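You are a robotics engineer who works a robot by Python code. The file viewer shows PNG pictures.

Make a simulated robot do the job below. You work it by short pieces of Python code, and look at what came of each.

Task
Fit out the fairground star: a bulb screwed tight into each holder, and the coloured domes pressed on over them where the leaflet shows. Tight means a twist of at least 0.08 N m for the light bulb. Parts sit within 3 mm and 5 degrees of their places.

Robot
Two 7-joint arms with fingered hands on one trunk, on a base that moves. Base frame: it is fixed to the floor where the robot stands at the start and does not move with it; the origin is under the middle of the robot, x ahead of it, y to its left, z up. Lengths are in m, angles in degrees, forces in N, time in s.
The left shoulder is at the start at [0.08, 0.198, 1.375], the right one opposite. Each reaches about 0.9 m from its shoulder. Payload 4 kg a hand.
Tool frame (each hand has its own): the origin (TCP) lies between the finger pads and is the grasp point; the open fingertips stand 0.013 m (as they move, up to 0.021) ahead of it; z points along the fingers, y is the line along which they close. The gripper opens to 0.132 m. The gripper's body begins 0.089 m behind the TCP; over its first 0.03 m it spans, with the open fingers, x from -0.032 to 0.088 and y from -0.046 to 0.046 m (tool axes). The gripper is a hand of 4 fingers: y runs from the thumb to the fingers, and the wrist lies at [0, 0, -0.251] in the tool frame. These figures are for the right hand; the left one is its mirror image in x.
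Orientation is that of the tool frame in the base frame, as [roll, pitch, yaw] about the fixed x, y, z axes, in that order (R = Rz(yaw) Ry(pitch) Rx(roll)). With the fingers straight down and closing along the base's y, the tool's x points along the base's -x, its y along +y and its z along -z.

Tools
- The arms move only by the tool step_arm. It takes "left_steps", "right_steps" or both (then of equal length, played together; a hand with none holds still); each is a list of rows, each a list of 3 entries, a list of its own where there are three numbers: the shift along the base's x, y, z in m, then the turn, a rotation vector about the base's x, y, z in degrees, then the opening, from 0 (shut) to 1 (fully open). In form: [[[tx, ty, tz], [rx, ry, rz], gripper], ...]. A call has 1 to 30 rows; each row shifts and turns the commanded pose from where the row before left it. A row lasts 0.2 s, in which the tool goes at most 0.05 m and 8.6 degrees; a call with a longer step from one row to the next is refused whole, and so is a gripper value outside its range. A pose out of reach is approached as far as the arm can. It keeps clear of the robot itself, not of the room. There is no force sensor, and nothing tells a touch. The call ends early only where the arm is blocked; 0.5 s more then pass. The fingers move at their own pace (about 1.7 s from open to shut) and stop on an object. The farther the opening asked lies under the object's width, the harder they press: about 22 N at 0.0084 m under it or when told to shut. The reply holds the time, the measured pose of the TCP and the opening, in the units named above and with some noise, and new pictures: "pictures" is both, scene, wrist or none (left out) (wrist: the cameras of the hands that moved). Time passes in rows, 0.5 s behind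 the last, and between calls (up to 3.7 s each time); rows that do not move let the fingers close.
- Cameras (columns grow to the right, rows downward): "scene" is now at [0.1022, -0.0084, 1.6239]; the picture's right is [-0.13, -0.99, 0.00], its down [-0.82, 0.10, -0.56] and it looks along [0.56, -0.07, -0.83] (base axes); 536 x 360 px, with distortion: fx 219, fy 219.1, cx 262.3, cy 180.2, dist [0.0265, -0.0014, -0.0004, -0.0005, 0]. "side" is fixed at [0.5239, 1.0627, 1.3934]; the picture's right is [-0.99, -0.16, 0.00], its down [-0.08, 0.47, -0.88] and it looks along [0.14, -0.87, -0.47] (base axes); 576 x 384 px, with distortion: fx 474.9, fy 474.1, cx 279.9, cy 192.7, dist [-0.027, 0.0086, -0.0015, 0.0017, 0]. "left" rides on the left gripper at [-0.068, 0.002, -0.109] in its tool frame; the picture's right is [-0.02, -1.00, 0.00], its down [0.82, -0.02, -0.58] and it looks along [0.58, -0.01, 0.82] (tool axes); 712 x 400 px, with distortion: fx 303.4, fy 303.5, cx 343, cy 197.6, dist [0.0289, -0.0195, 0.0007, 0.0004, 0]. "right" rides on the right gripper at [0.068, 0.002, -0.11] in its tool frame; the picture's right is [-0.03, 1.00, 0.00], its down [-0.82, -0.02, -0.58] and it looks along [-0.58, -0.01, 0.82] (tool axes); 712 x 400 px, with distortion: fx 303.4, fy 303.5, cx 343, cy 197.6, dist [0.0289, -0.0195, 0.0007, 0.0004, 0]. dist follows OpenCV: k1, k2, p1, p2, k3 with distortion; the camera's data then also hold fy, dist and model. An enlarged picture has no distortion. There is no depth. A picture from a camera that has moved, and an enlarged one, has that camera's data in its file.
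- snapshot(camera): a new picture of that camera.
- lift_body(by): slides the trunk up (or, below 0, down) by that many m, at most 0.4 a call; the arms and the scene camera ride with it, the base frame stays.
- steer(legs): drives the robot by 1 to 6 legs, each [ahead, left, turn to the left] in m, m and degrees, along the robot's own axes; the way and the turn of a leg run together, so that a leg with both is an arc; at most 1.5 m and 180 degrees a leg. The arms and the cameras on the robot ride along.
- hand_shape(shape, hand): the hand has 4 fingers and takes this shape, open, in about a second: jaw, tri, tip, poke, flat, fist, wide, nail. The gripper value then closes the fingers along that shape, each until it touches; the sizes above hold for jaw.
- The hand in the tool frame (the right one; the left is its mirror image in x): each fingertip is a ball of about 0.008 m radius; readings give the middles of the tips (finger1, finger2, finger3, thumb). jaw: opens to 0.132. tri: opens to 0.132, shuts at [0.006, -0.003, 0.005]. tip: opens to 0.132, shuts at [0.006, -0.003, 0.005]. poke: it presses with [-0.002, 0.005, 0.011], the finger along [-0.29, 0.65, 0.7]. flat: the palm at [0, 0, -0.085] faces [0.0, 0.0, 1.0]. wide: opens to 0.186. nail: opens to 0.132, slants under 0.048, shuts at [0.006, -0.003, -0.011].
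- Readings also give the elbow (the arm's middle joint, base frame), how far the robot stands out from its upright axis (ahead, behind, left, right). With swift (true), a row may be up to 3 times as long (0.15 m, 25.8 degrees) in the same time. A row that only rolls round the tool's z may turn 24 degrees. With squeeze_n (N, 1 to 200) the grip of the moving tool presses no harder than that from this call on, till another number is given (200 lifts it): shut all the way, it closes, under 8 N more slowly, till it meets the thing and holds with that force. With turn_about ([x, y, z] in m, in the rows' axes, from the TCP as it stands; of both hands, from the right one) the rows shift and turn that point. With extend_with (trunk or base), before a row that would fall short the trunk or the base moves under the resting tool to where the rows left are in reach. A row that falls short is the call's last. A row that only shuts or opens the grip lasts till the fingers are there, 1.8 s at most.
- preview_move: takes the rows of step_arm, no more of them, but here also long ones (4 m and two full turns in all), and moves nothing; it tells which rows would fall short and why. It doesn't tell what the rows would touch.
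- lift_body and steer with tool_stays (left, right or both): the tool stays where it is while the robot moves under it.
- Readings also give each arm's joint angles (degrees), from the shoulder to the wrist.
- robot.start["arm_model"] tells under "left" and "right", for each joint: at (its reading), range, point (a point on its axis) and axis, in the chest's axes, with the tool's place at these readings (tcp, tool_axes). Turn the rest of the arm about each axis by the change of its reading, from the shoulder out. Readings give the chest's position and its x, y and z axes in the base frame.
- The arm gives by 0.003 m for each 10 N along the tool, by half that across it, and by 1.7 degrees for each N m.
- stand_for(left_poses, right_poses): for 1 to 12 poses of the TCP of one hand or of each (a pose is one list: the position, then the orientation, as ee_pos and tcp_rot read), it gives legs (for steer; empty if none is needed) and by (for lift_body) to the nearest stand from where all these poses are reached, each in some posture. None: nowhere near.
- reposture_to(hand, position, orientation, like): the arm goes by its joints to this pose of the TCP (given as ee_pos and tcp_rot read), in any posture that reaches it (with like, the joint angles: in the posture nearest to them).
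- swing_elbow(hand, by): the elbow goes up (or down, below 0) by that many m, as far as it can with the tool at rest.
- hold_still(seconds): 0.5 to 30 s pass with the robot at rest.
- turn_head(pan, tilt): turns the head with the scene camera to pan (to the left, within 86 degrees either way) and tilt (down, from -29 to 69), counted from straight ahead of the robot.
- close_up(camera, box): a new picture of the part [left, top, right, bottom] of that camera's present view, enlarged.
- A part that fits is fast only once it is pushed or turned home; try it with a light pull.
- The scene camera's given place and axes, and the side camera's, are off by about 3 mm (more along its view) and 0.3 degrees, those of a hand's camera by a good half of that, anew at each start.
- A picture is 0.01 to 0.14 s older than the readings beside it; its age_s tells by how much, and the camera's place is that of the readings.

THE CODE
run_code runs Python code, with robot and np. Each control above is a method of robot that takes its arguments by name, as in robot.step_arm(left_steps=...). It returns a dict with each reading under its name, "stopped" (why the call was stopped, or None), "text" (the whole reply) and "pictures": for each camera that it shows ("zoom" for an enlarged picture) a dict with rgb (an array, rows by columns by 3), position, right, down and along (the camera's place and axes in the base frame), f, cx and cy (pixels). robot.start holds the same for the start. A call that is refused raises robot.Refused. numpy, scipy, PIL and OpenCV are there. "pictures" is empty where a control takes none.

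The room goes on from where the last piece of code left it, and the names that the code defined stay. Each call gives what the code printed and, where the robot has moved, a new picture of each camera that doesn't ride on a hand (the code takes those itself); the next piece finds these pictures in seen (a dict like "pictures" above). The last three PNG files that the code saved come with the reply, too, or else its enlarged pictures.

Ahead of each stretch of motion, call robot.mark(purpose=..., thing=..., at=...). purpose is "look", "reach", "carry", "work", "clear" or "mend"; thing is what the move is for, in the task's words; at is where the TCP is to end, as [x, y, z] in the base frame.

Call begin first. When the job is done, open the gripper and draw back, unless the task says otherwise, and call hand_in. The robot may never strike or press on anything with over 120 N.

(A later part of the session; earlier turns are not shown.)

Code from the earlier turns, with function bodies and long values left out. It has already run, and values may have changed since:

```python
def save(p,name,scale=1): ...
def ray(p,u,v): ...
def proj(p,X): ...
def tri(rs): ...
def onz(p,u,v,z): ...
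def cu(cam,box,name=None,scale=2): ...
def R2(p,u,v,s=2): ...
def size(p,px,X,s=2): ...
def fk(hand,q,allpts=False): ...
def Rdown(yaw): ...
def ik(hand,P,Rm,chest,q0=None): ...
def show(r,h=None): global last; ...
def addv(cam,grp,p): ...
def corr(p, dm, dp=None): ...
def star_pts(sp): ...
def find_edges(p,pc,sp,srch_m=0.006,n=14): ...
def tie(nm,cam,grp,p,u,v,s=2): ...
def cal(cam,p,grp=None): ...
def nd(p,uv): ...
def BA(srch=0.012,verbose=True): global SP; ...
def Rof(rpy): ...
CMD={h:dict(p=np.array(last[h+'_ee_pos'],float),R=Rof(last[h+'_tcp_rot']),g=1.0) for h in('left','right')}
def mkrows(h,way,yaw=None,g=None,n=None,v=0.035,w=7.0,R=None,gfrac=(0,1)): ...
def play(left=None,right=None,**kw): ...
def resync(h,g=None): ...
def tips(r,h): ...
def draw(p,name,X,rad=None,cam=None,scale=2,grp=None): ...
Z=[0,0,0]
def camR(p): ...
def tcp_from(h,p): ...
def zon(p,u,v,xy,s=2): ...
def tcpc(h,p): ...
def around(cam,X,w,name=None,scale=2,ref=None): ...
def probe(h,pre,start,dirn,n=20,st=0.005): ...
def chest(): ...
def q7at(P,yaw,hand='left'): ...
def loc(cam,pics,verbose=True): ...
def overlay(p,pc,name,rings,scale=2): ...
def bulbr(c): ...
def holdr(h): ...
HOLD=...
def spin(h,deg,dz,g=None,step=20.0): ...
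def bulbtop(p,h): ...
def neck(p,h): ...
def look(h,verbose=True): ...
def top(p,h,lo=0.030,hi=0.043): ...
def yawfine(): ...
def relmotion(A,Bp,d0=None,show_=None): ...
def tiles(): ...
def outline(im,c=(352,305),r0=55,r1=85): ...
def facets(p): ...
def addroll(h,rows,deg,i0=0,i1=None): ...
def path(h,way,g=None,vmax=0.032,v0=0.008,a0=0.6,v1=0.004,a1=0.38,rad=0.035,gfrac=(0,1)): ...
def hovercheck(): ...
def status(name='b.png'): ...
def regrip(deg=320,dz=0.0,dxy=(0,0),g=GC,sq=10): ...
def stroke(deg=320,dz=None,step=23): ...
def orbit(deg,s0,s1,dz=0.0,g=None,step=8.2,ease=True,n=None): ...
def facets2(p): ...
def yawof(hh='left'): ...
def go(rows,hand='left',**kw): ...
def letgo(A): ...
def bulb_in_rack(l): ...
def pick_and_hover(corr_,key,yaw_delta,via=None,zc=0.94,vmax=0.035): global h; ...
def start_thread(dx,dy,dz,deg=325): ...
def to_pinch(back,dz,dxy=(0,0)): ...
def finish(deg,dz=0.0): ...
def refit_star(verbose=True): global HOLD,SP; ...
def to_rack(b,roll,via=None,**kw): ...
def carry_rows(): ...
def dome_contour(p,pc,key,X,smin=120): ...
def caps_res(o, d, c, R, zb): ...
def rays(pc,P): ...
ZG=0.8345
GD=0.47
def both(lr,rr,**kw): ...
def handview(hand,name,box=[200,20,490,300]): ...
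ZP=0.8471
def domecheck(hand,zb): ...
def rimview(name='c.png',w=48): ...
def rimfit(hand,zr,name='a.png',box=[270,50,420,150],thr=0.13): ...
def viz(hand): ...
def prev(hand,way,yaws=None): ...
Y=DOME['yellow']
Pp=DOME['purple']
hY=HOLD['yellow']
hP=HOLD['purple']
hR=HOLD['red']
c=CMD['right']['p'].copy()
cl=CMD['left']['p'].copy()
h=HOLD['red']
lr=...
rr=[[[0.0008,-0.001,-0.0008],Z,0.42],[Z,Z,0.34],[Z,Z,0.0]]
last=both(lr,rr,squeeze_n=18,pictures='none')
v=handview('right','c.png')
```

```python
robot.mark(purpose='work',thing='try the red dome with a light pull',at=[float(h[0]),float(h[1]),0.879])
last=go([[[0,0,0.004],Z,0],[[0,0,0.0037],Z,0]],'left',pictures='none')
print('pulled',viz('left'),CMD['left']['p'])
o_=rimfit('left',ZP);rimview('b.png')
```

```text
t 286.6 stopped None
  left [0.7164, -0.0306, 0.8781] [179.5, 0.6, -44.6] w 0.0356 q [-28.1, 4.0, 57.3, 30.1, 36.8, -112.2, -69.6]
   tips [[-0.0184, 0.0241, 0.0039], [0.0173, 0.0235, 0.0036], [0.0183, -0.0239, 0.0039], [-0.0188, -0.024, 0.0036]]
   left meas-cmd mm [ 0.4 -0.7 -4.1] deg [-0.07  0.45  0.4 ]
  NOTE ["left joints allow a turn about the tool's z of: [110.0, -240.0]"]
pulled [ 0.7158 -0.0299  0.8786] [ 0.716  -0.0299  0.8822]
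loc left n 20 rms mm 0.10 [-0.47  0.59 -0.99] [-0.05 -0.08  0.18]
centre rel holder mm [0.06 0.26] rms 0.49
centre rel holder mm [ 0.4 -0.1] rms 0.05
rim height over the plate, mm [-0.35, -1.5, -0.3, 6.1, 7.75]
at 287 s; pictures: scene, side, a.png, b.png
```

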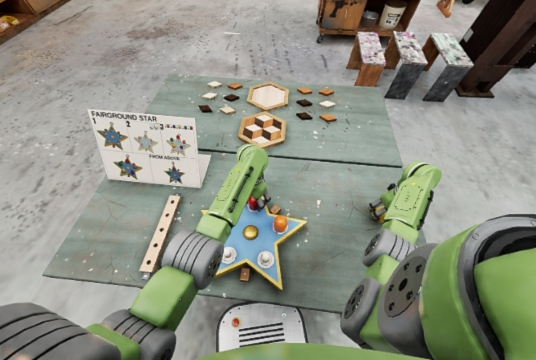

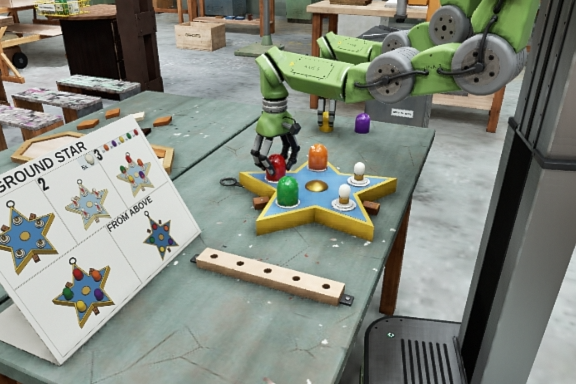

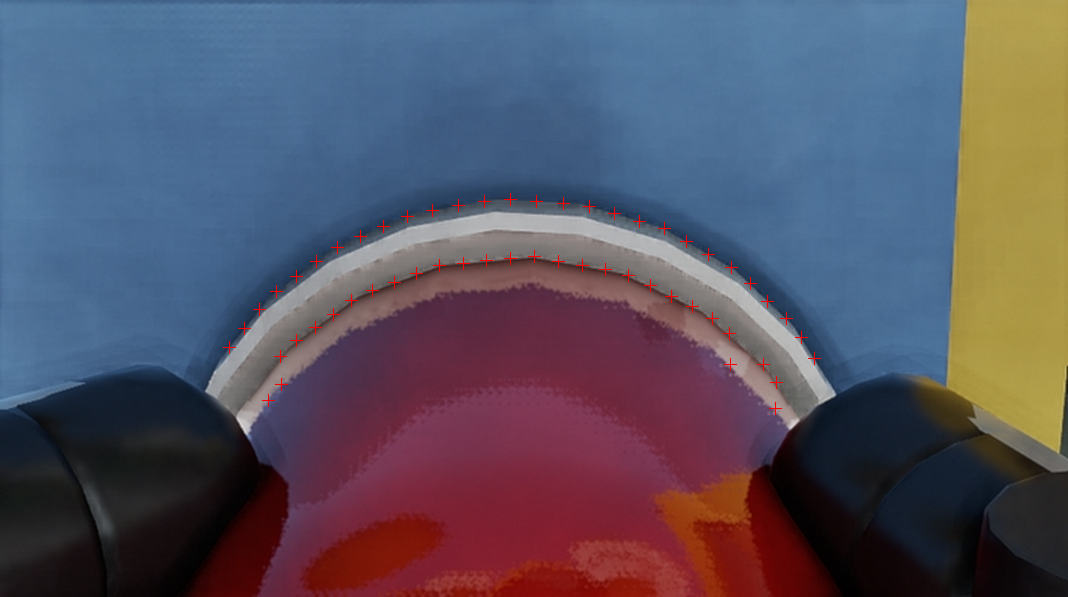

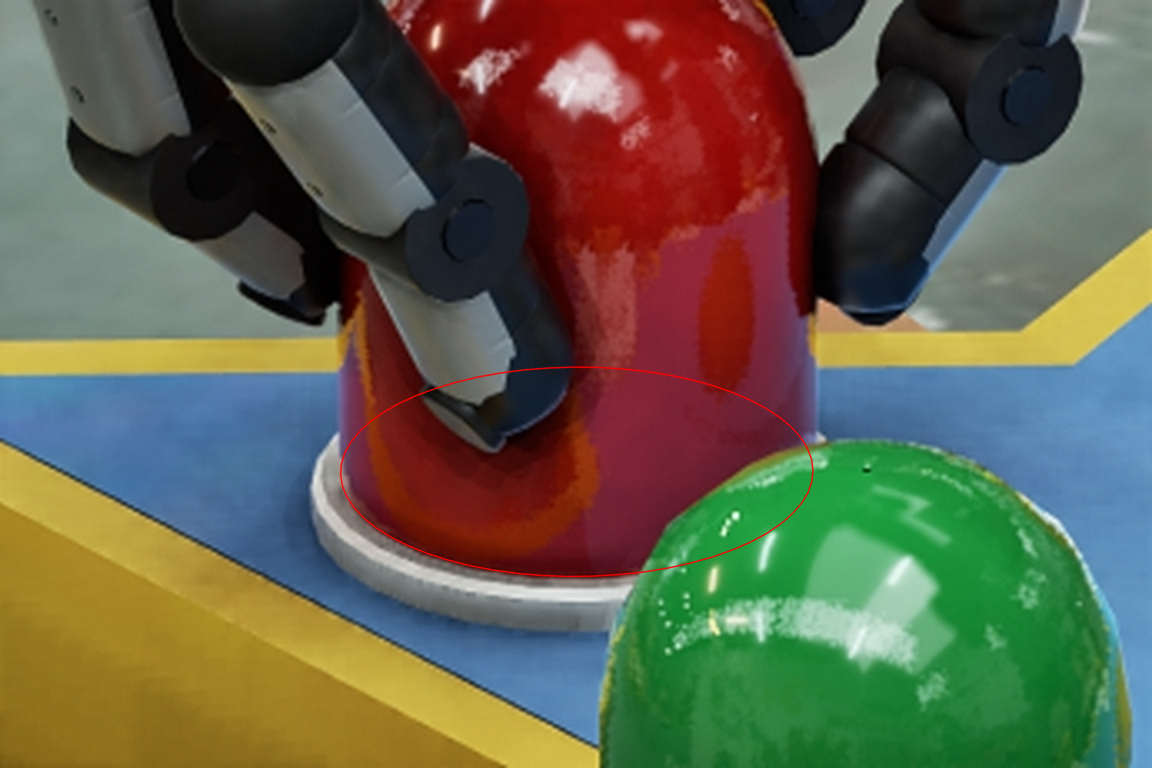

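```python
c=CMD['right']['p'].copy();cl=CMD['left']['p'].copy()
CMD['left']['g']=GD
lr=[[Z,Z,GD]]*3+path('left',[[cl[0],cl[1],0.968],[0.665,0.38,0.99]],vmax=0.038,rad=0.032)
CMD['left']['g']=0.0
T=hY+[0.0018,-0.0007,0]
rr=path('right',[[c[0],c[1],0.968],[0.655,-0.26,0.968],[T[0],T[1],0.968],[T[0],T[1],0.8895]],vmax=0.034,rad=0.032)
print(len(lr),len(rr))
robot.mark(purpose='carry',thing='yellow dome (the left hand draws back from the red dome)',at=[float(hY[0]),float(hY[1]),0.889])
last=both(lr,rr,squeeze_n=18,pictures='none')
h=HOLD['yellow'];t=domecheck('right',0.0318)
o_=rimfit('right',t[2]-0.0318,'c.png',thr=0.2)
```

```text
21 28
t 293.5 stopped None
  left [0.6645, 0.3793, 0.9862] [179.5, 0.4, -44.5] w 0.0621 q [25.8, -17.0, 79.0, 47.8, 55.8, -142.8, -104.2]
   tips [[-0.0187, 0.0385, 0.0037], [0.0188, 0.0393, 0.0051], [0.0177, -0.0389, 0.0049], [-0.0189, -0.0388, 0.0058]]
  right [0.5381, 0.0833, 0.8913] [-179.9, -0.1, 179.9] w 0.0352 q [-48.8, -16.4, 47.5, 75.3, 129.4, 135.3, 88.3]
   tips [[0.0176, 0.0237, 0.0053], [-0.0178, 0.0236, 0.0041], [-0.018, -0.0242, 0.004], [0.0192, -0.0237, 0.004]]
   left meas-cmd mm [-0.5 -0.7 -3.8] deg [-0.21  0.3   0.5 ]
   right meas-cmd mm [1.1 1.3 1.8] deg [-0.1  0.1 -0.1]
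  NOTE ["left joints allow a turn about the tool's z of: [80.0, -280.0]", "right joints allow a turn about the tool's z of: [90.0, -270.0]"]
loc right n 114 rms mm 0.08 [-0.7  -1.62  0.36] [-0.17 -0.   -0.09]
right vis tcp rel holder mm [ 1.4 -1.3 24. ] z 0.8895
ring z 0.8577
loc right n 118 rms mm 0.08 [-0.69 -1.62  0.35] [-0.17 -0.01 -0.09]
centre rel holder mm [2.15 0.98] rms 1.05
centre rel holder mm [-0.01  0.16] rms 0.07
at 293 s; pictures: scene, side, a.png, b.png, c.png
```

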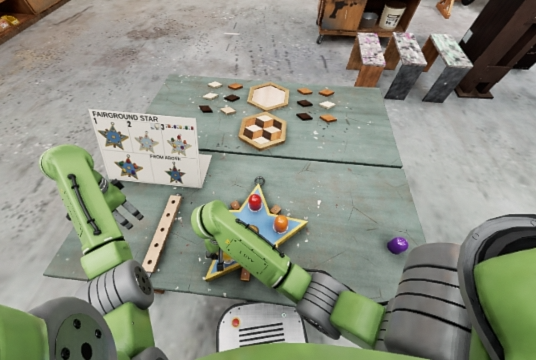

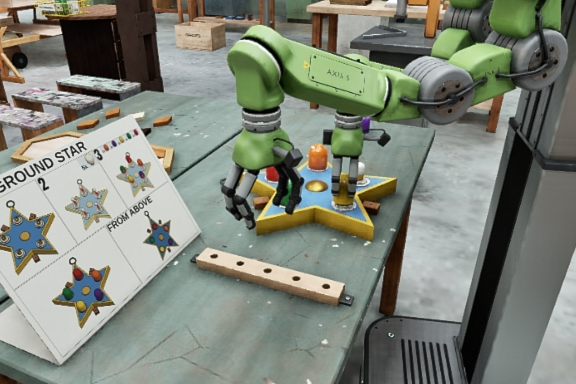

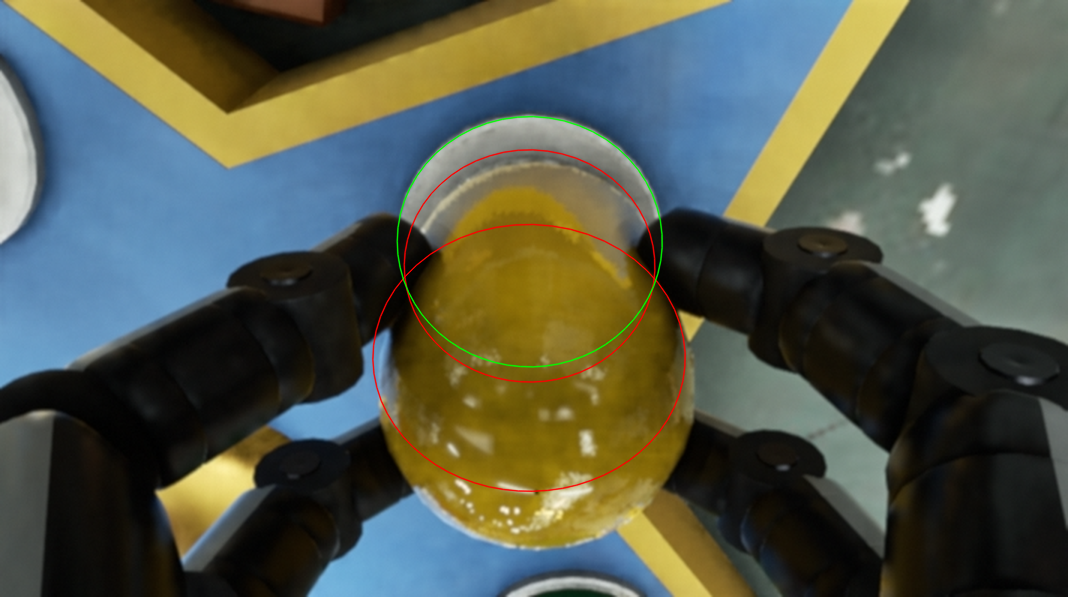

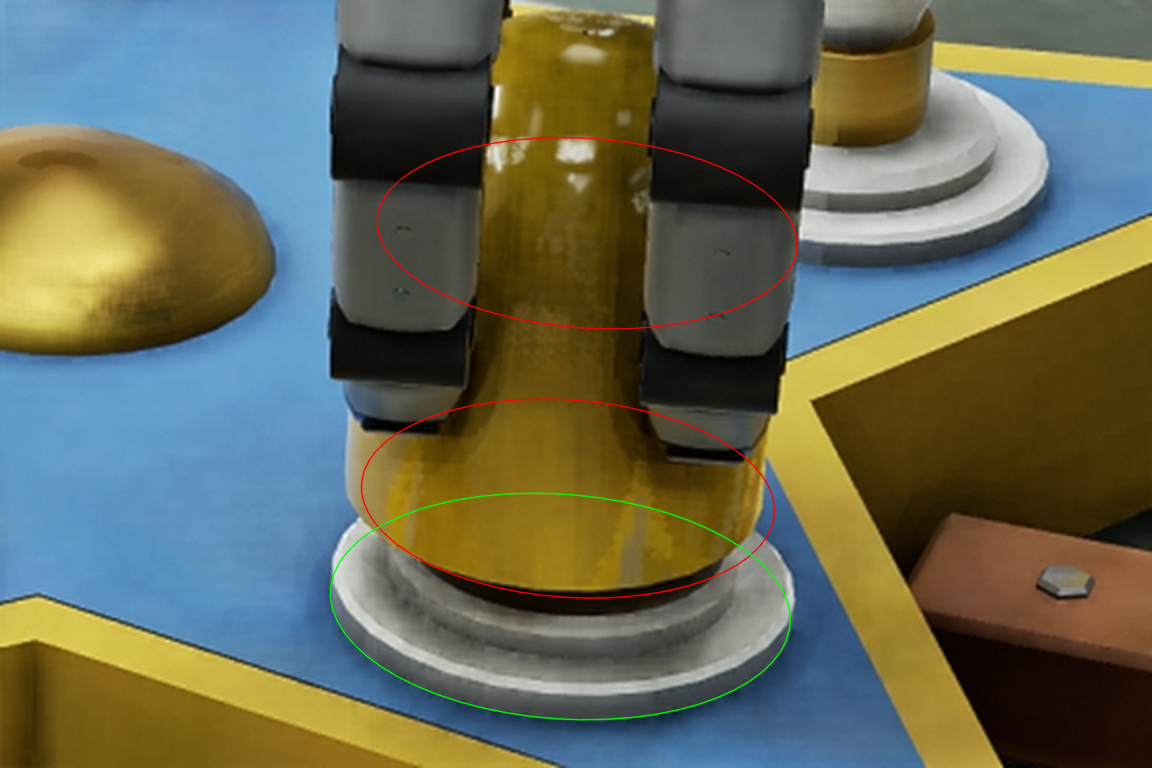

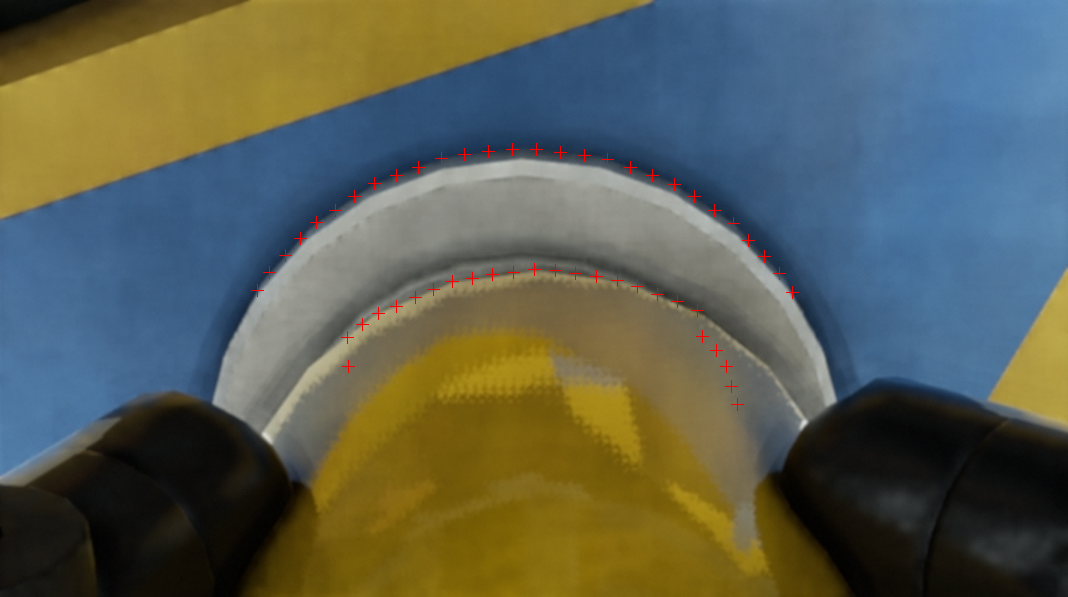

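```python
robot.mark(purpose='work',thing='press the yellow dome on',at=[float(h[0]),float(h[1]),0.878])
rr=[[[-0.0018,-0.0011,-0.0015],Z,0],[[0,0,-0.0035],Z,0],[[0,0,-0.003],Z,0],[[0,0,-0.003],Z,0],[[0,0,-0.003],Z,0],[[0,0,-0.002],Z,0],[[0,0,-0.0015],Z,0]]
last=go(rr,'right',pictures='none')
print('pressed',viz('right'),CMD['right']['p'])
rimview('b.png');v=cu('right',[270,50,420,150],'a.png',1.5)
```

```text
t 295.4 stopped None
  right [0.5348, 0.083, 0.8773] [180.0, 0.0, 179.9] w 0.036 q [-48.9, -15.8, 44.8, 75.7, 131.6, 132.2, 90.5]
   tips [[0.0178, 0.024, 0.004], [-0.0181, 0.0232, 0.0039], [-0.018, -0.0242, 0.004], [0.0192, -0.0237, 0.004]]
   right meas-cmd mm [-0.4  2.1  5.3] deg [-0.   0.  -0.1]
  NOTE ["right joints allow a turn about the tool's z of: [90.0, -270.0]"]
pressed [0.5347 0.0804 0.8766] [0.5352 0.0809 0.872 ]
rim height over the plate, mm [-0.35, -1.6, -1.6, -1.8, -0.6]
at 295 s; pictures: scene, side, b.png, a.png
```

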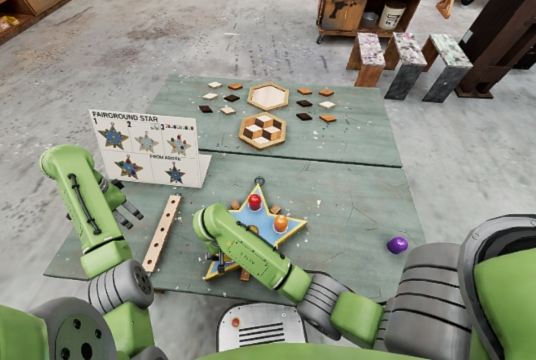

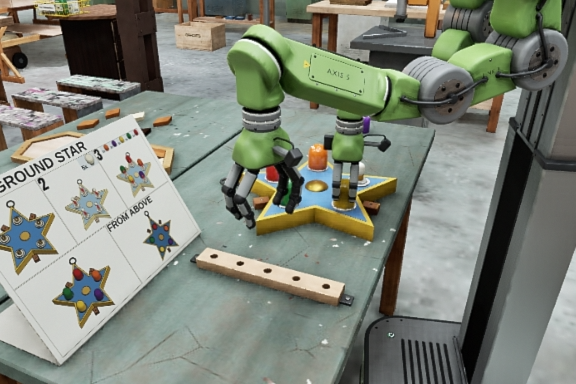

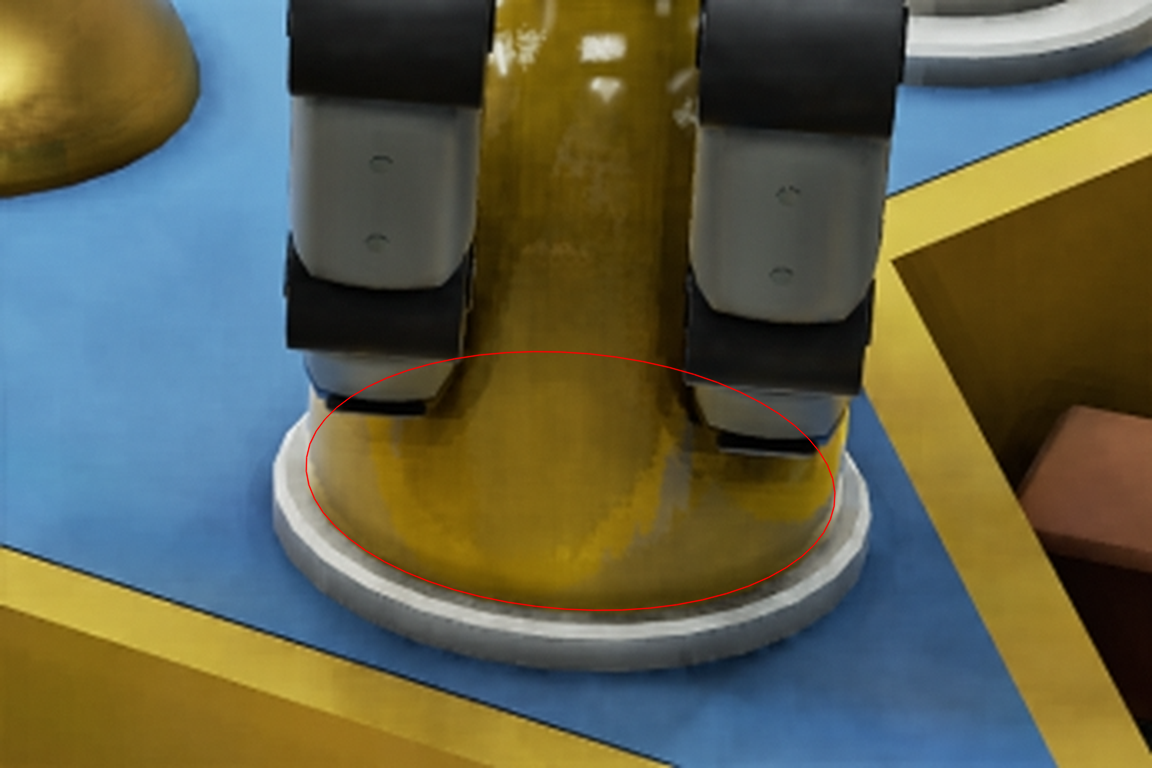

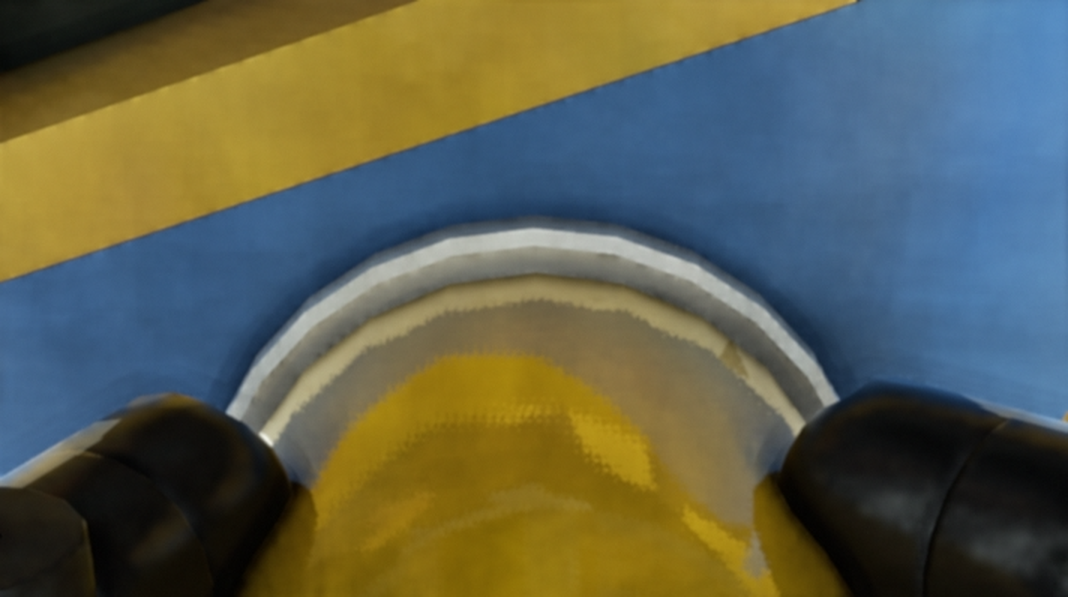

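```python
robot.mark(purpose='work',thing='try the yellow dome with a light pull',at=[float(h[0]),float(h[1]),0.878])
last=go([[[0,0,0.004],Z,0],[[0,0,0.0036],Z,0]],'right',pictures='none')
print('pulled',viz('right'),CMD['right']['p'])
rimview('b.png');v=cu('right',[270,50,420,150],'a.png',1.5)
sc=around('scene',Pp,50);draw(sc,'c.png',[Pp],[.0255],'scene',1.5)
```

```text
t 296.3 stopped None
  right [0.5356, 0.0826, 0.8782] [-179.9, -0.2, 179.9] w 0.0359 q [-49.0, -16.1, 45.2, 75.8, 131.1, 132.8, 90.1]
   tips [[0.0182, 0.024, 0.0048], [-0.0181, 0.0232, 0.0039], [-0.018, -0.0242, 0.004], [0.0192, -0.0237, 0.004]]
   right meas-cmd mm [ 0.4  1.7 -1.4] deg [-0.1  0.2 -0.1]
  NOTE ["right joints allow a turn about the tool's z of: [90.0, -270.0]"]
pulled [0.5347 0.0803 0.8772] [0.5352 0.0809 0.8796]
rim height over the plate, mm [-0.35, -1.6, -1.6, -1.75, -0.55]
at 296 s; pictures: scene, side, b.png, a.png, c.png
```

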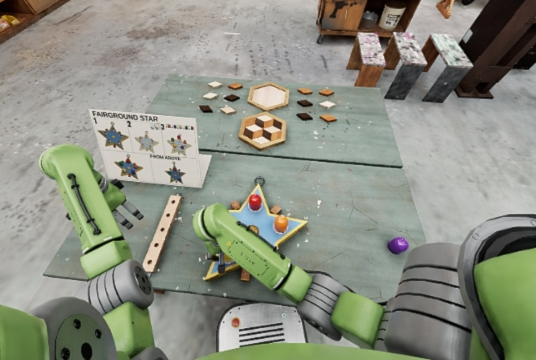

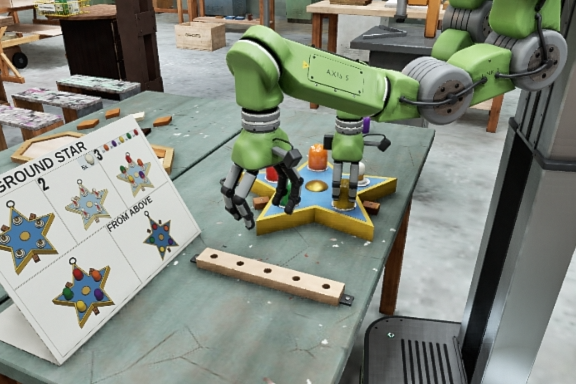

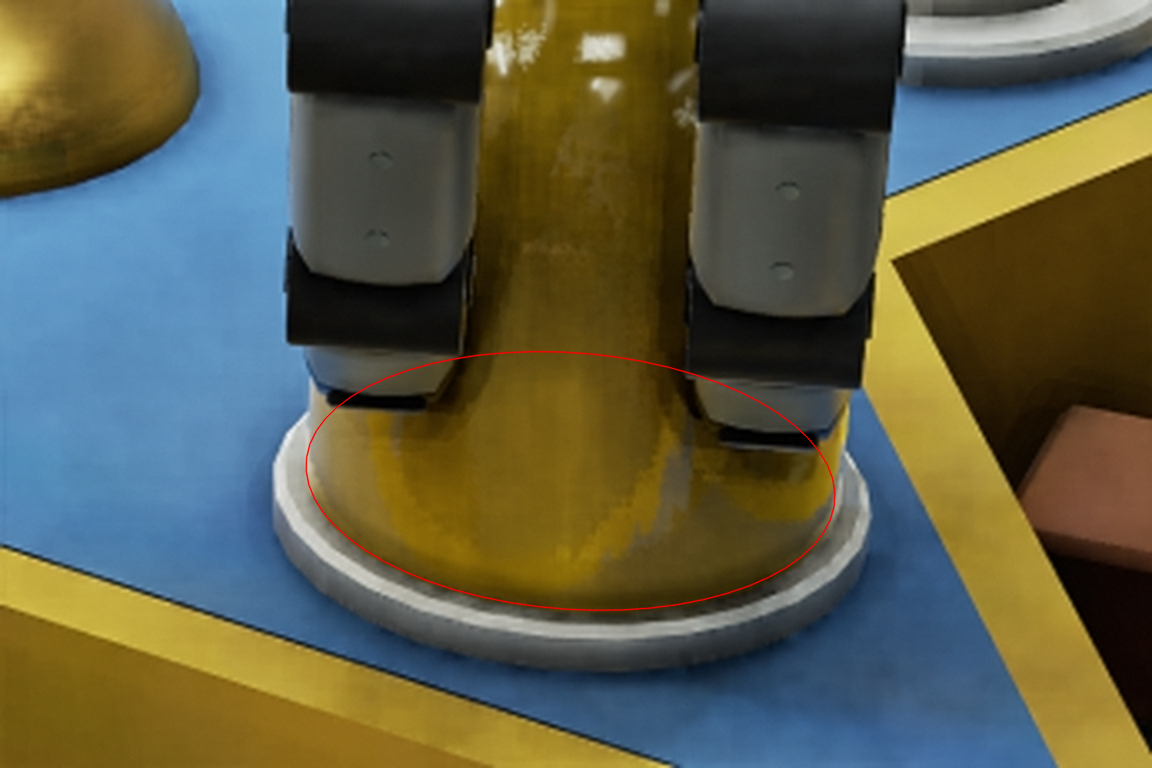

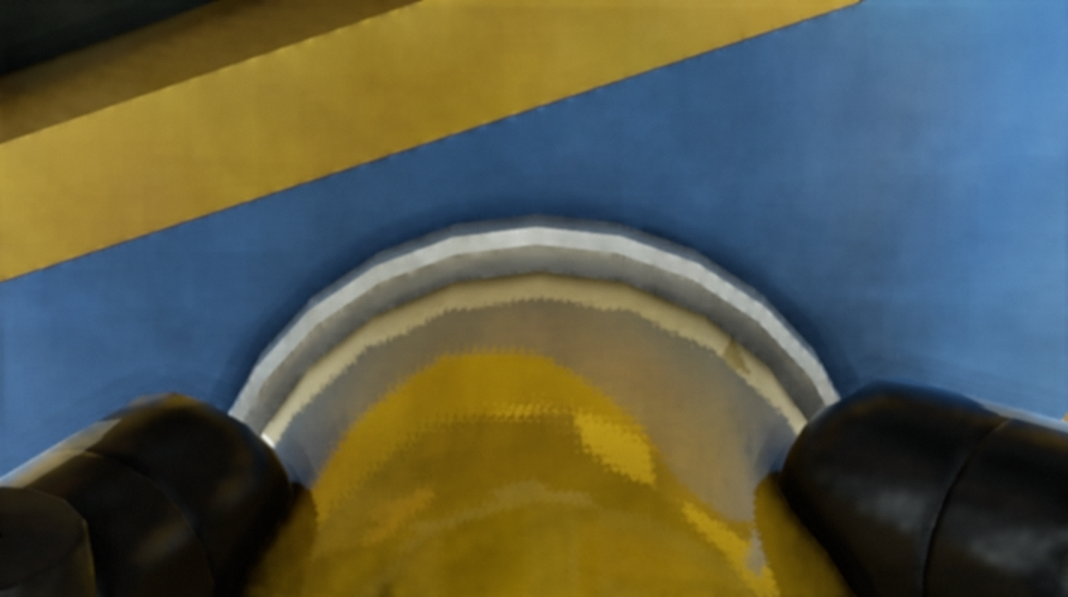

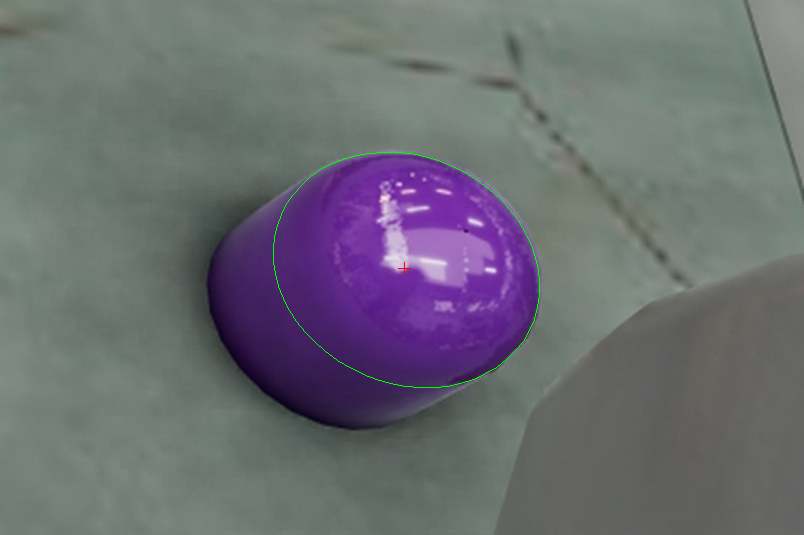

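```python
ch=np.array(last['chest position'] if 'chest position' in last else [0.2131,-0.0008,1.364]);print(ch)
q=np.array(last['right_joint angles'])
for P in [(0.535,0.081,0.96),(0.6,-0.1,0.96),(0.655,-0.26,0.96),(0.588,-0.42,0.967),(0.6,-0.45,0.94),(0.55,-0.49,0.925),(0.4971,-0.5265,0.91),(0.4971,-0.5265,0.8345),(0.6,-0.12,0.965),(0.56,-0.09,0.965),(0.5035,-0.0447,0.965),(0.5035,-0.0447,0.872)]:
    q,e=ik('right',P,CMD['right']['R'].as_matrix(),ch,q);print(P,np.round(q),round(e,2))
```

```text
[0.2137 0.0016 1.3764]
(0.535, 0.081, 0.96) [-49. -24.  67.  70. 119. 149.  78.] 0.0
(0.6, -0.1, 0.96) [-17. -39.  76.  74. 122. 145.  49.] 0.0
(0.655, -0.26, 0.96) [ 10. -29.  77.  61. 125. 141.  25.] 0.0
(0.588, -0.42, 0.967) [ 37. -31.  83.  56. 127. 139.  -0.] 0.0
(0.6, -0.45, 0.94) [ 40. -22.  75.  52. 131. 132.   2.] 0.0
(0.55, -0.49, 0.925) [ 49. -24.  74.  52. 134. 129.  -5.] 0.0
(0.4971, -0.5265, 0.91) [ 58. -24.  73.  52. 136. 125. -12.] 0.0
(0.4971, -0.5265, 0.8345) [ 58. -19.  61.  49. 144. 111.  -4.] 0.0
(0.6, -0.12, 0.965) [-14. -41.  78.  74. 122. 145.  46.] 0.0
(0.56, -0.09, 0.965) [-22. -47.  77.  82. 121. 147.  53.] 0.0
(0.5035, -0.0447, 0.965) [-36. -52.  74.  91. 119. 149.  65.] 0.0
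(0.5035, -0.0447, 0.872) [-36. -44.  56.  90. 135. 127.  81.] 0.0
at 296 s; pictures: none, as the robot has not moved
```

```python
c=CMD['right']['p'].copy()
CMD['right']['g']=GD
T=np.array([Pp[0]+0.0012,Pp[1]-0.0012])
rr=[[Z,Z,GD]]*3+path('right',[[c[0],c[1],0.962],[0.655,-0.25,0.955],[0.60,-0.45,0.925],[T[0],T[1],0.912],[T[0],T[1],ZG-0.0005]],vmax=0.04,rad=0.03)
CMD['right']['g']=0.0
print(len(rr))
robot.mark(purpose='reach',thing='purple dome',at=[float(T[0]),float(T[1]),ZG])
last=go(rr,'right',pictures='none')
v=handview('right','c.png');draw(v,'c.png',list(tips(last,'right'))+[Pp],[.0075]*4+[.0255],'right',1.5)
```

```text
29
t 303.6 stopped None
  right [0.498, -0.528, 0.8349] [180.0, -0.1, 179.9] w 0.0614 q [57.8, -15.9, 52.2, 55.6, 143.3, 112.2, -4.5]
   tips [[0.0182, 0.0393, 0.0046], [-0.0178, 0.0394, 0.0046], [-0.0179, -0.0384, 0.0053], [0.0191, -0.0393, 0.0042]]
   right meas-cmd mm [-0.3 -0.3  0.9] deg [ 0.   0.1 -0.1]
  NOTE ["right joints allow a turn about the tool's z of: [180.0, -170.0]"]
right tcp cam [ 0.4976 -0.5279  0.8342]
at 304 s; pictures: scene, side, c.png
```

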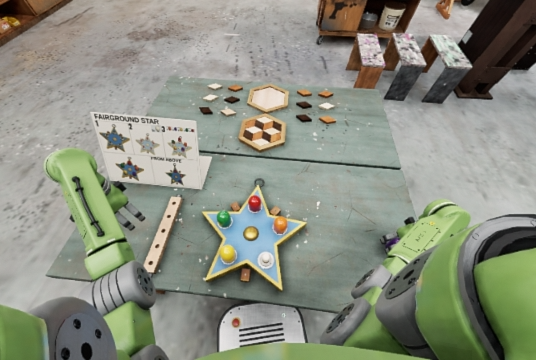

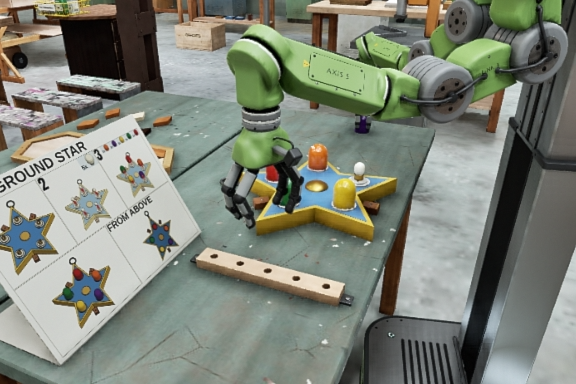

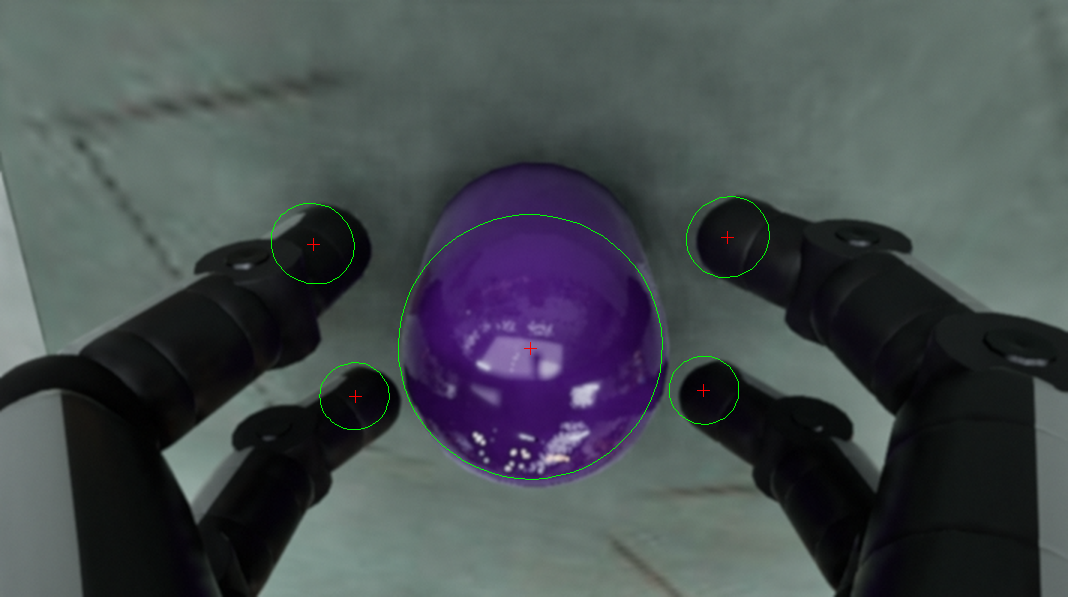

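```python
last=go([[Z,Z,0.0]],'right',squeeze_n=18,pictures='none')
w=last['right_width'];assert 0.031<w<0.040,w
zg=last['right_ee_pos'][2];tp=np.array(last['right_fingertips']).mean(0);print(zg,tp)
v=handview('right','c.png');draw(v,'c.png',list(tips(last,'right'))+[Pp],[.0075]*4+[.0255],'right',1.5)
c=CMD['right']['p'].copy();T=hP+[0.0003,-0.0018,0]
rr=path('right',[[c[0],c[1],0.885],[0.60,-0.45,0.93],[0.66,-0.27,0.968],[0.615,-0.145,0.968],[T[0],T[1],0.968],[T[0],T[1],0.8885]],vmax=0.035,rad=0.032)
print(len(rr))
robot.mark(purpose='carry',thing='purple dome',at=[float(hP[0]),float(hP[1]),0.889])
last=go(rr,'right',pictures='none')
h=HOLD['purple'];t=domecheck('right',0.0318)
o_=rimfit('right',t[2]-0.0318,'c.png')
```

```text
t 305.5 stopped None
  right [0.498, -0.528, 0.835] [180.0, -0.1, 179.9] w 0.0355 q [57.8, -15.9, 52.2, 55.6, 143.3, 112.1, -4.4]
   tips [[0.0176, 0.0237, 0.0035], [-0.0182, 0.0256, 0.0041], [-0.0179, -0.0237, 0.004], [0.0191, -0.0241, 0.0038]]
   right meas-cmd mm [-0.3 -0.3  1. ] deg [ 0.   0.1 -0.1]
  NOTE ["right joints allow a turn about the tool's z of: [180.0, -170.0]"]
0.835 [0.0001 0.0004 0.0039]
right tcp cam [ 0.4976 -0.5278  0.8343]
25
t 311.7 stopped None
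  right [0.5035, -0.0469, 0.8885] [180.0, -0.1, 179.9] w 0.0351 q [-35.4, -37.8, 46.1, 97.8, 129.8, 134.8, 75.2]
   tips [[0.018, 0.0241, 0.0053], [-0.0182, 0.0256, 0.0041], [-0.0179, -0.0237, 0.004], [0.0191, -0.0241, 0.0038]]
   right meas-cmd mm [-0.3 -0.4 -0. ] deg [ 0.   0.1 -0.1]
  NOTE ["right joints allow a turn about the tool's z of: [110.0, -260.0]"]
loc right n 105 rms mm 0.09 [-0.38 -1.    0.55] [-0.11 -0.08 -0.18]
right vis tcp rel holder mm [-0.9 -3.7 22.8] z 0.8883
ring z 0.8565
loc right n 109 rms mm 0.09 [-0.39 -1.01  0.55] [-0.12 -0.08 -0.18]
centre rel holder mm [ 0.13 -1.63] rms 0.41
centre rel holder mm [0.15 0.1 ] rms 0.2
at 312 s; pictures: scene, side, a.png, b.png, c.png
```

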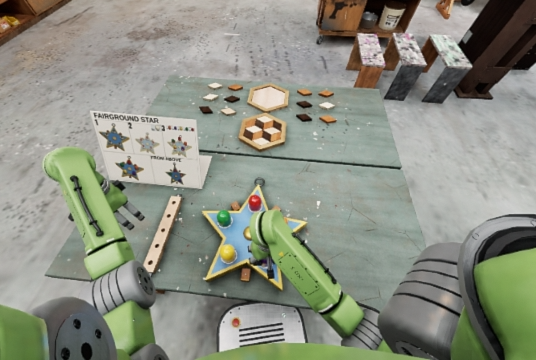

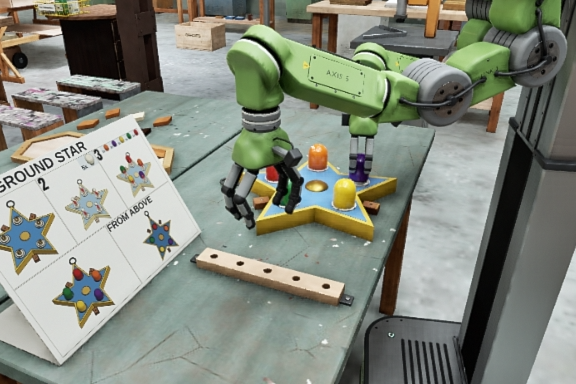

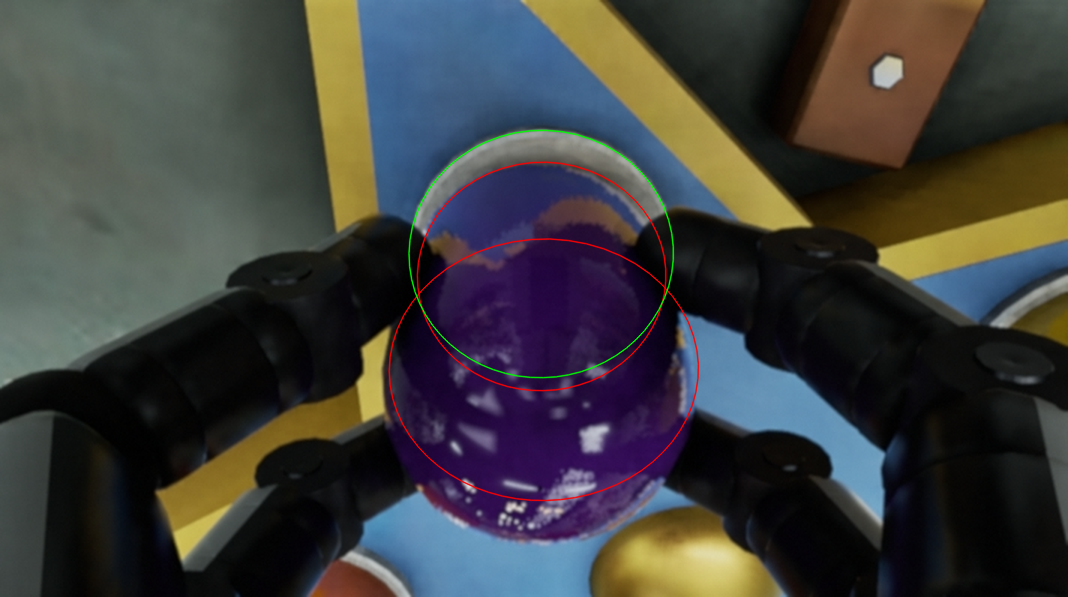

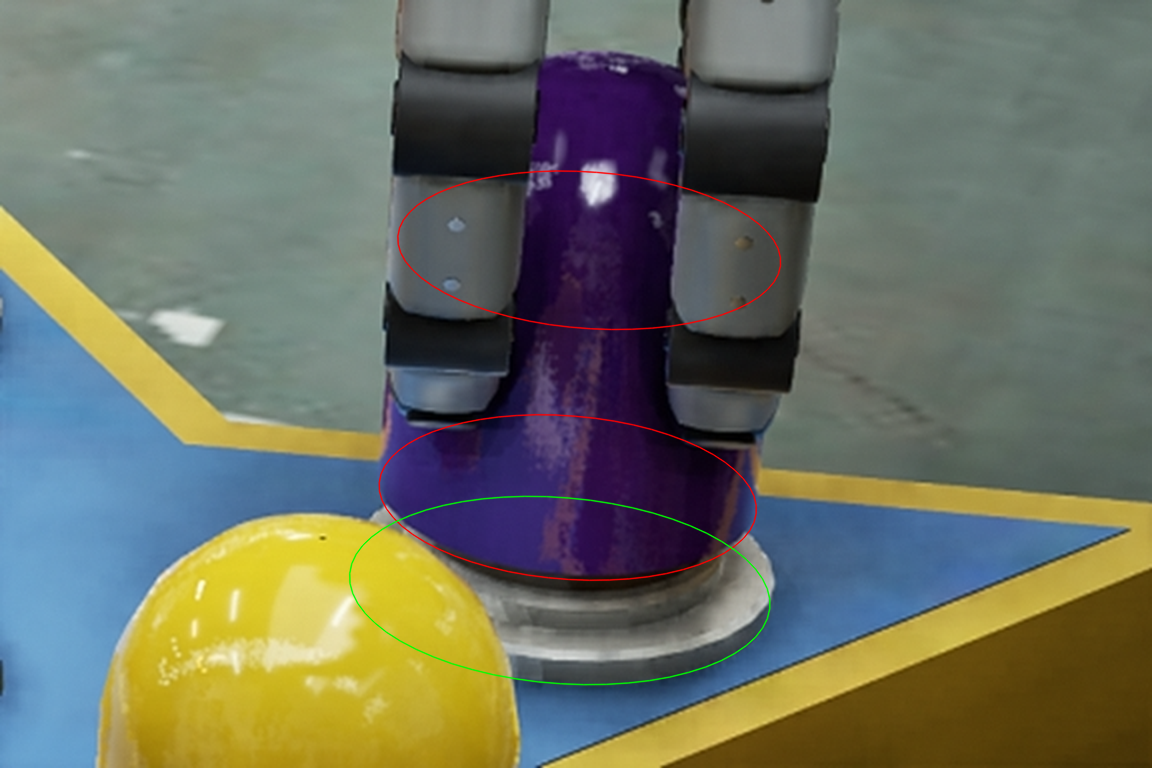

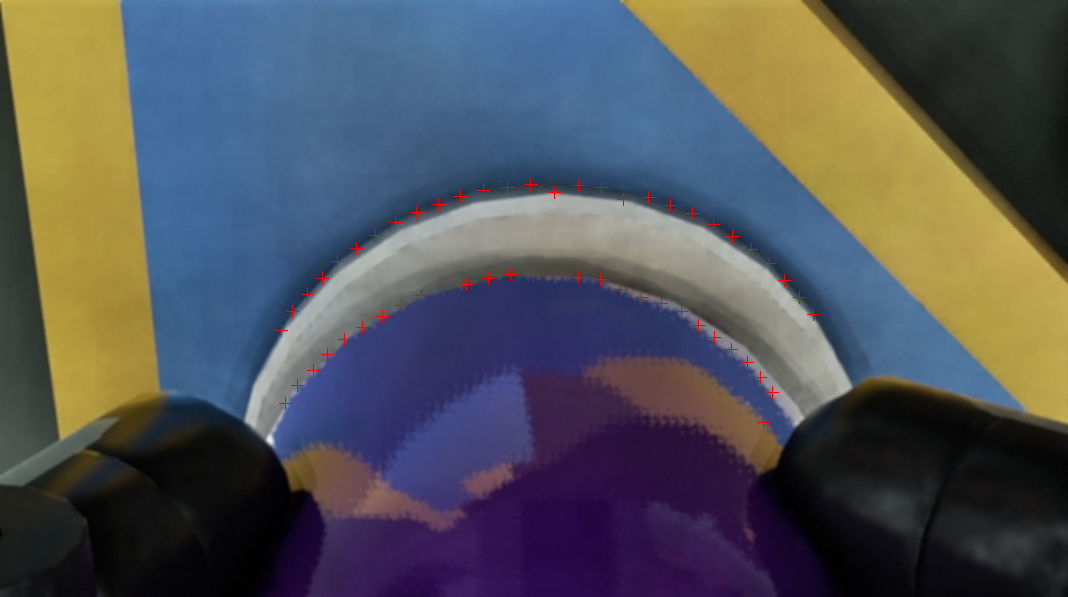

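```python
robot.mark(purpose='work',thing='press the purple dome on',at=[float(h[0]),float(h[1]),0.878])
rr=[[[0,0.0011,-0.0015],Z,0],[[0,0,-0.003],Z,0],[[0,0,-0.003],Z,0],[[0,0,-0.003],Z,0],[[0,0,-0.003],Z,0],[[0,0,-0.0025],Z,0]]
last=go(rr,'right',pictures='none')
print('pressed',viz('right'),CMD['right']['p'])
rimview('b.png');v=cu('right',[270,50,420,150],'a.png',1.5)
```

```text
t 313.4 stopped None
  right [0.5035, -0.0467, 0.8782] [-179.9, -0.1, 179.9] w 0.0357 q [-35.6, -36.5, 43.7, 97.4, 131.6, 132.1, 77.2]
   tips [[0.0175, 0.0234, 0.0039], [-0.0181, 0.0241, 0.0042], [-0.0179, -0.0237, 0.004], [0.0191, -0.0241, 0.0038]]
   right meas-cmd mm [-0.3 -1.3  5.7] deg [-0.1  0.1 -0.1]
  NOTE ["right joints allow a turn about the tool's z of: [100.0, -260.0]"]
pressed [ 0.5026 -0.0471  0.8777] [ 0.5038 -0.0454  0.8725]
rim height over the plate, mm [-1.1, 4.65, -1.55, -1.7, -0.8]
at 313 s; pictures: scene, side, b.png, a.png
```

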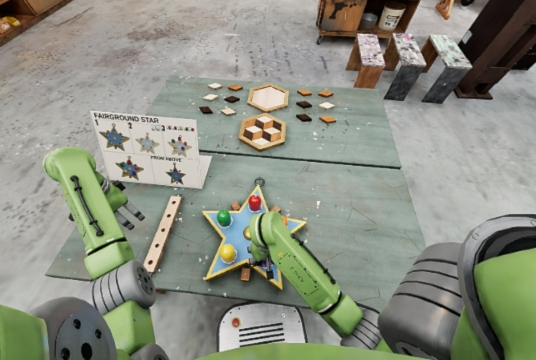

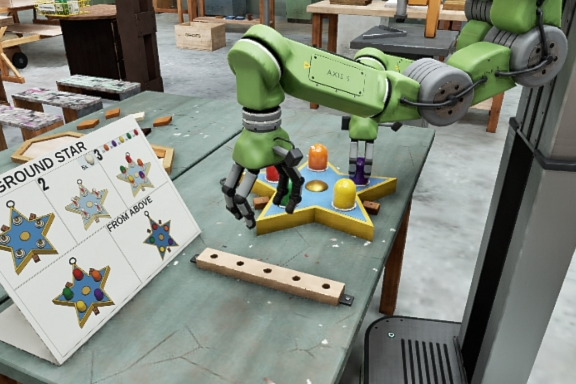

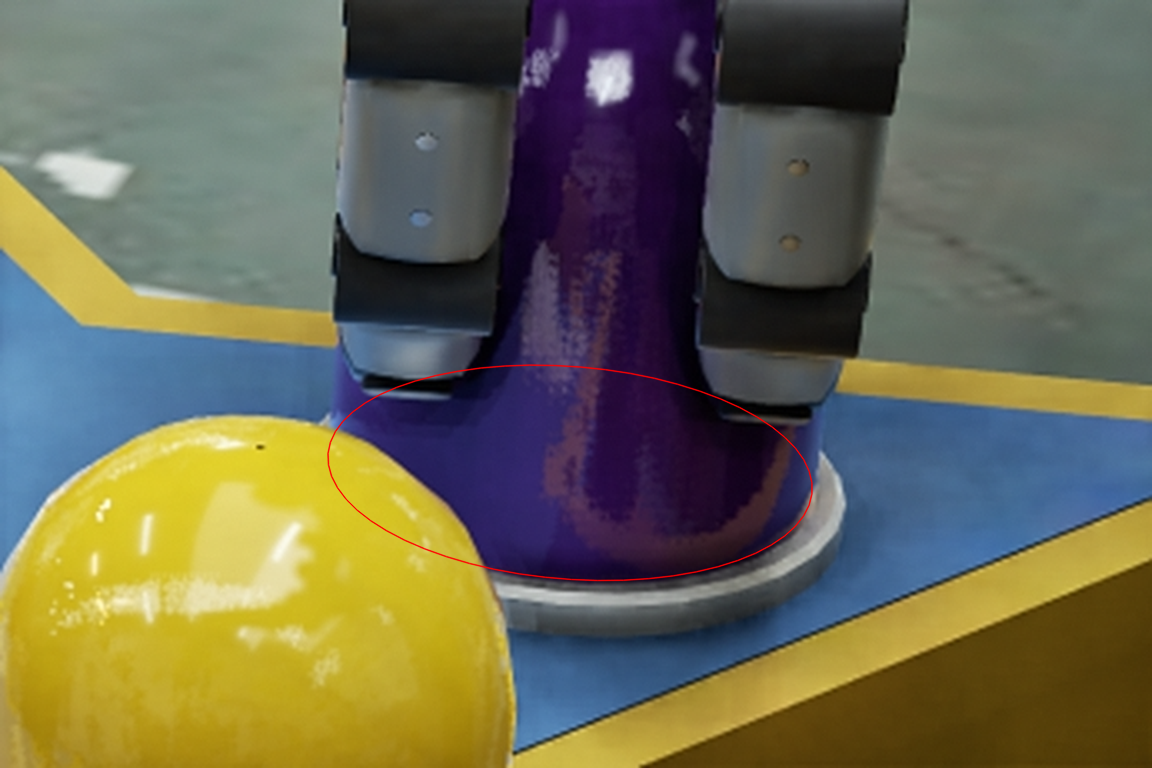

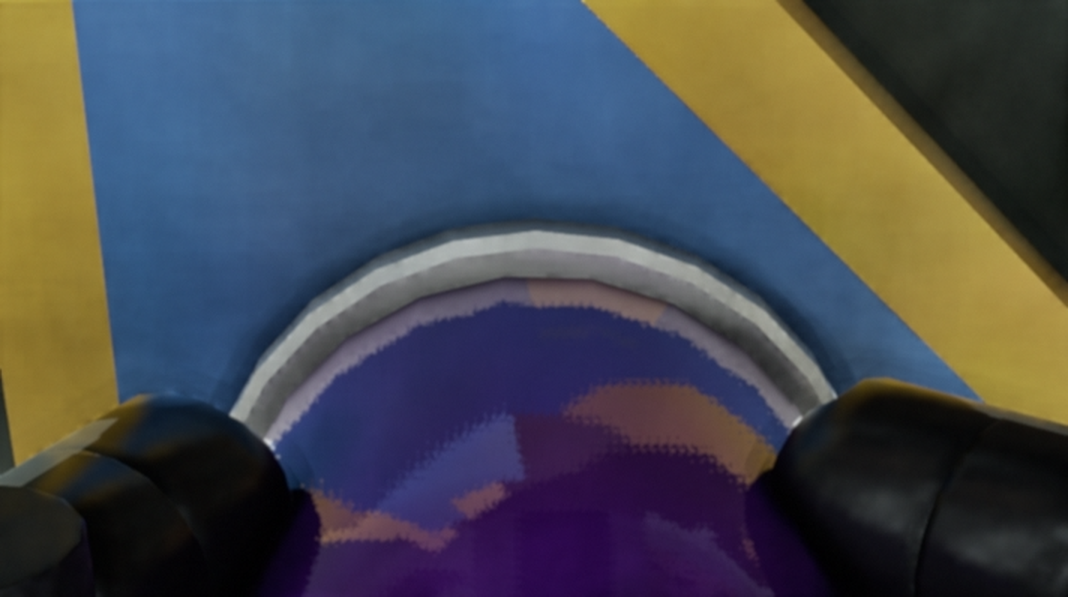

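```python
robot.mark(purpose='work',thing='try the purple dome with a light pull',at=[float(h[0]),float(h[1]),0.879])
last=go([[[0,0,0.004],Z,0],[[0,0,0.004],Z,0]],'right',pictures='none')
print('pulled',viz('right'),CMD['right']['p'])
rimview('b.png');v=cu('right',[270,50,420,150],'a.png',1.5)
```

```text
t 314.3 stopped None
  right [0.5034, -0.0461, 0.8788] [-179.8, -0.2, 179.9] w 0.0352 q [-35.7, -36.8, 44.1, 97.5, 131.2, 132.7, 76.8]
   tips [[0.0179, 0.0231, 0.0051], [-0.0174, 0.0252, 0.0036], [-0.0185, -0.0243, 0.0046], [0.0191, -0.0241, 0.0038]]
   right meas-cmd mm [-0.4 -0.7 -1.7] deg [-0.2  0.2 -0.1]
  NOTE ["right joints allow a turn about the tool's z of: [100.0, -260.0]"]
pulled [ 0.5025 -0.0472  0.8785] [ 0.5038 -0.0454  0.8805]
rim height over the plate, mm [-1.15, 4.65, -1.55, -1.7, -0.6]
at 314 s; pictures: scene, side, b.png, a.png
```

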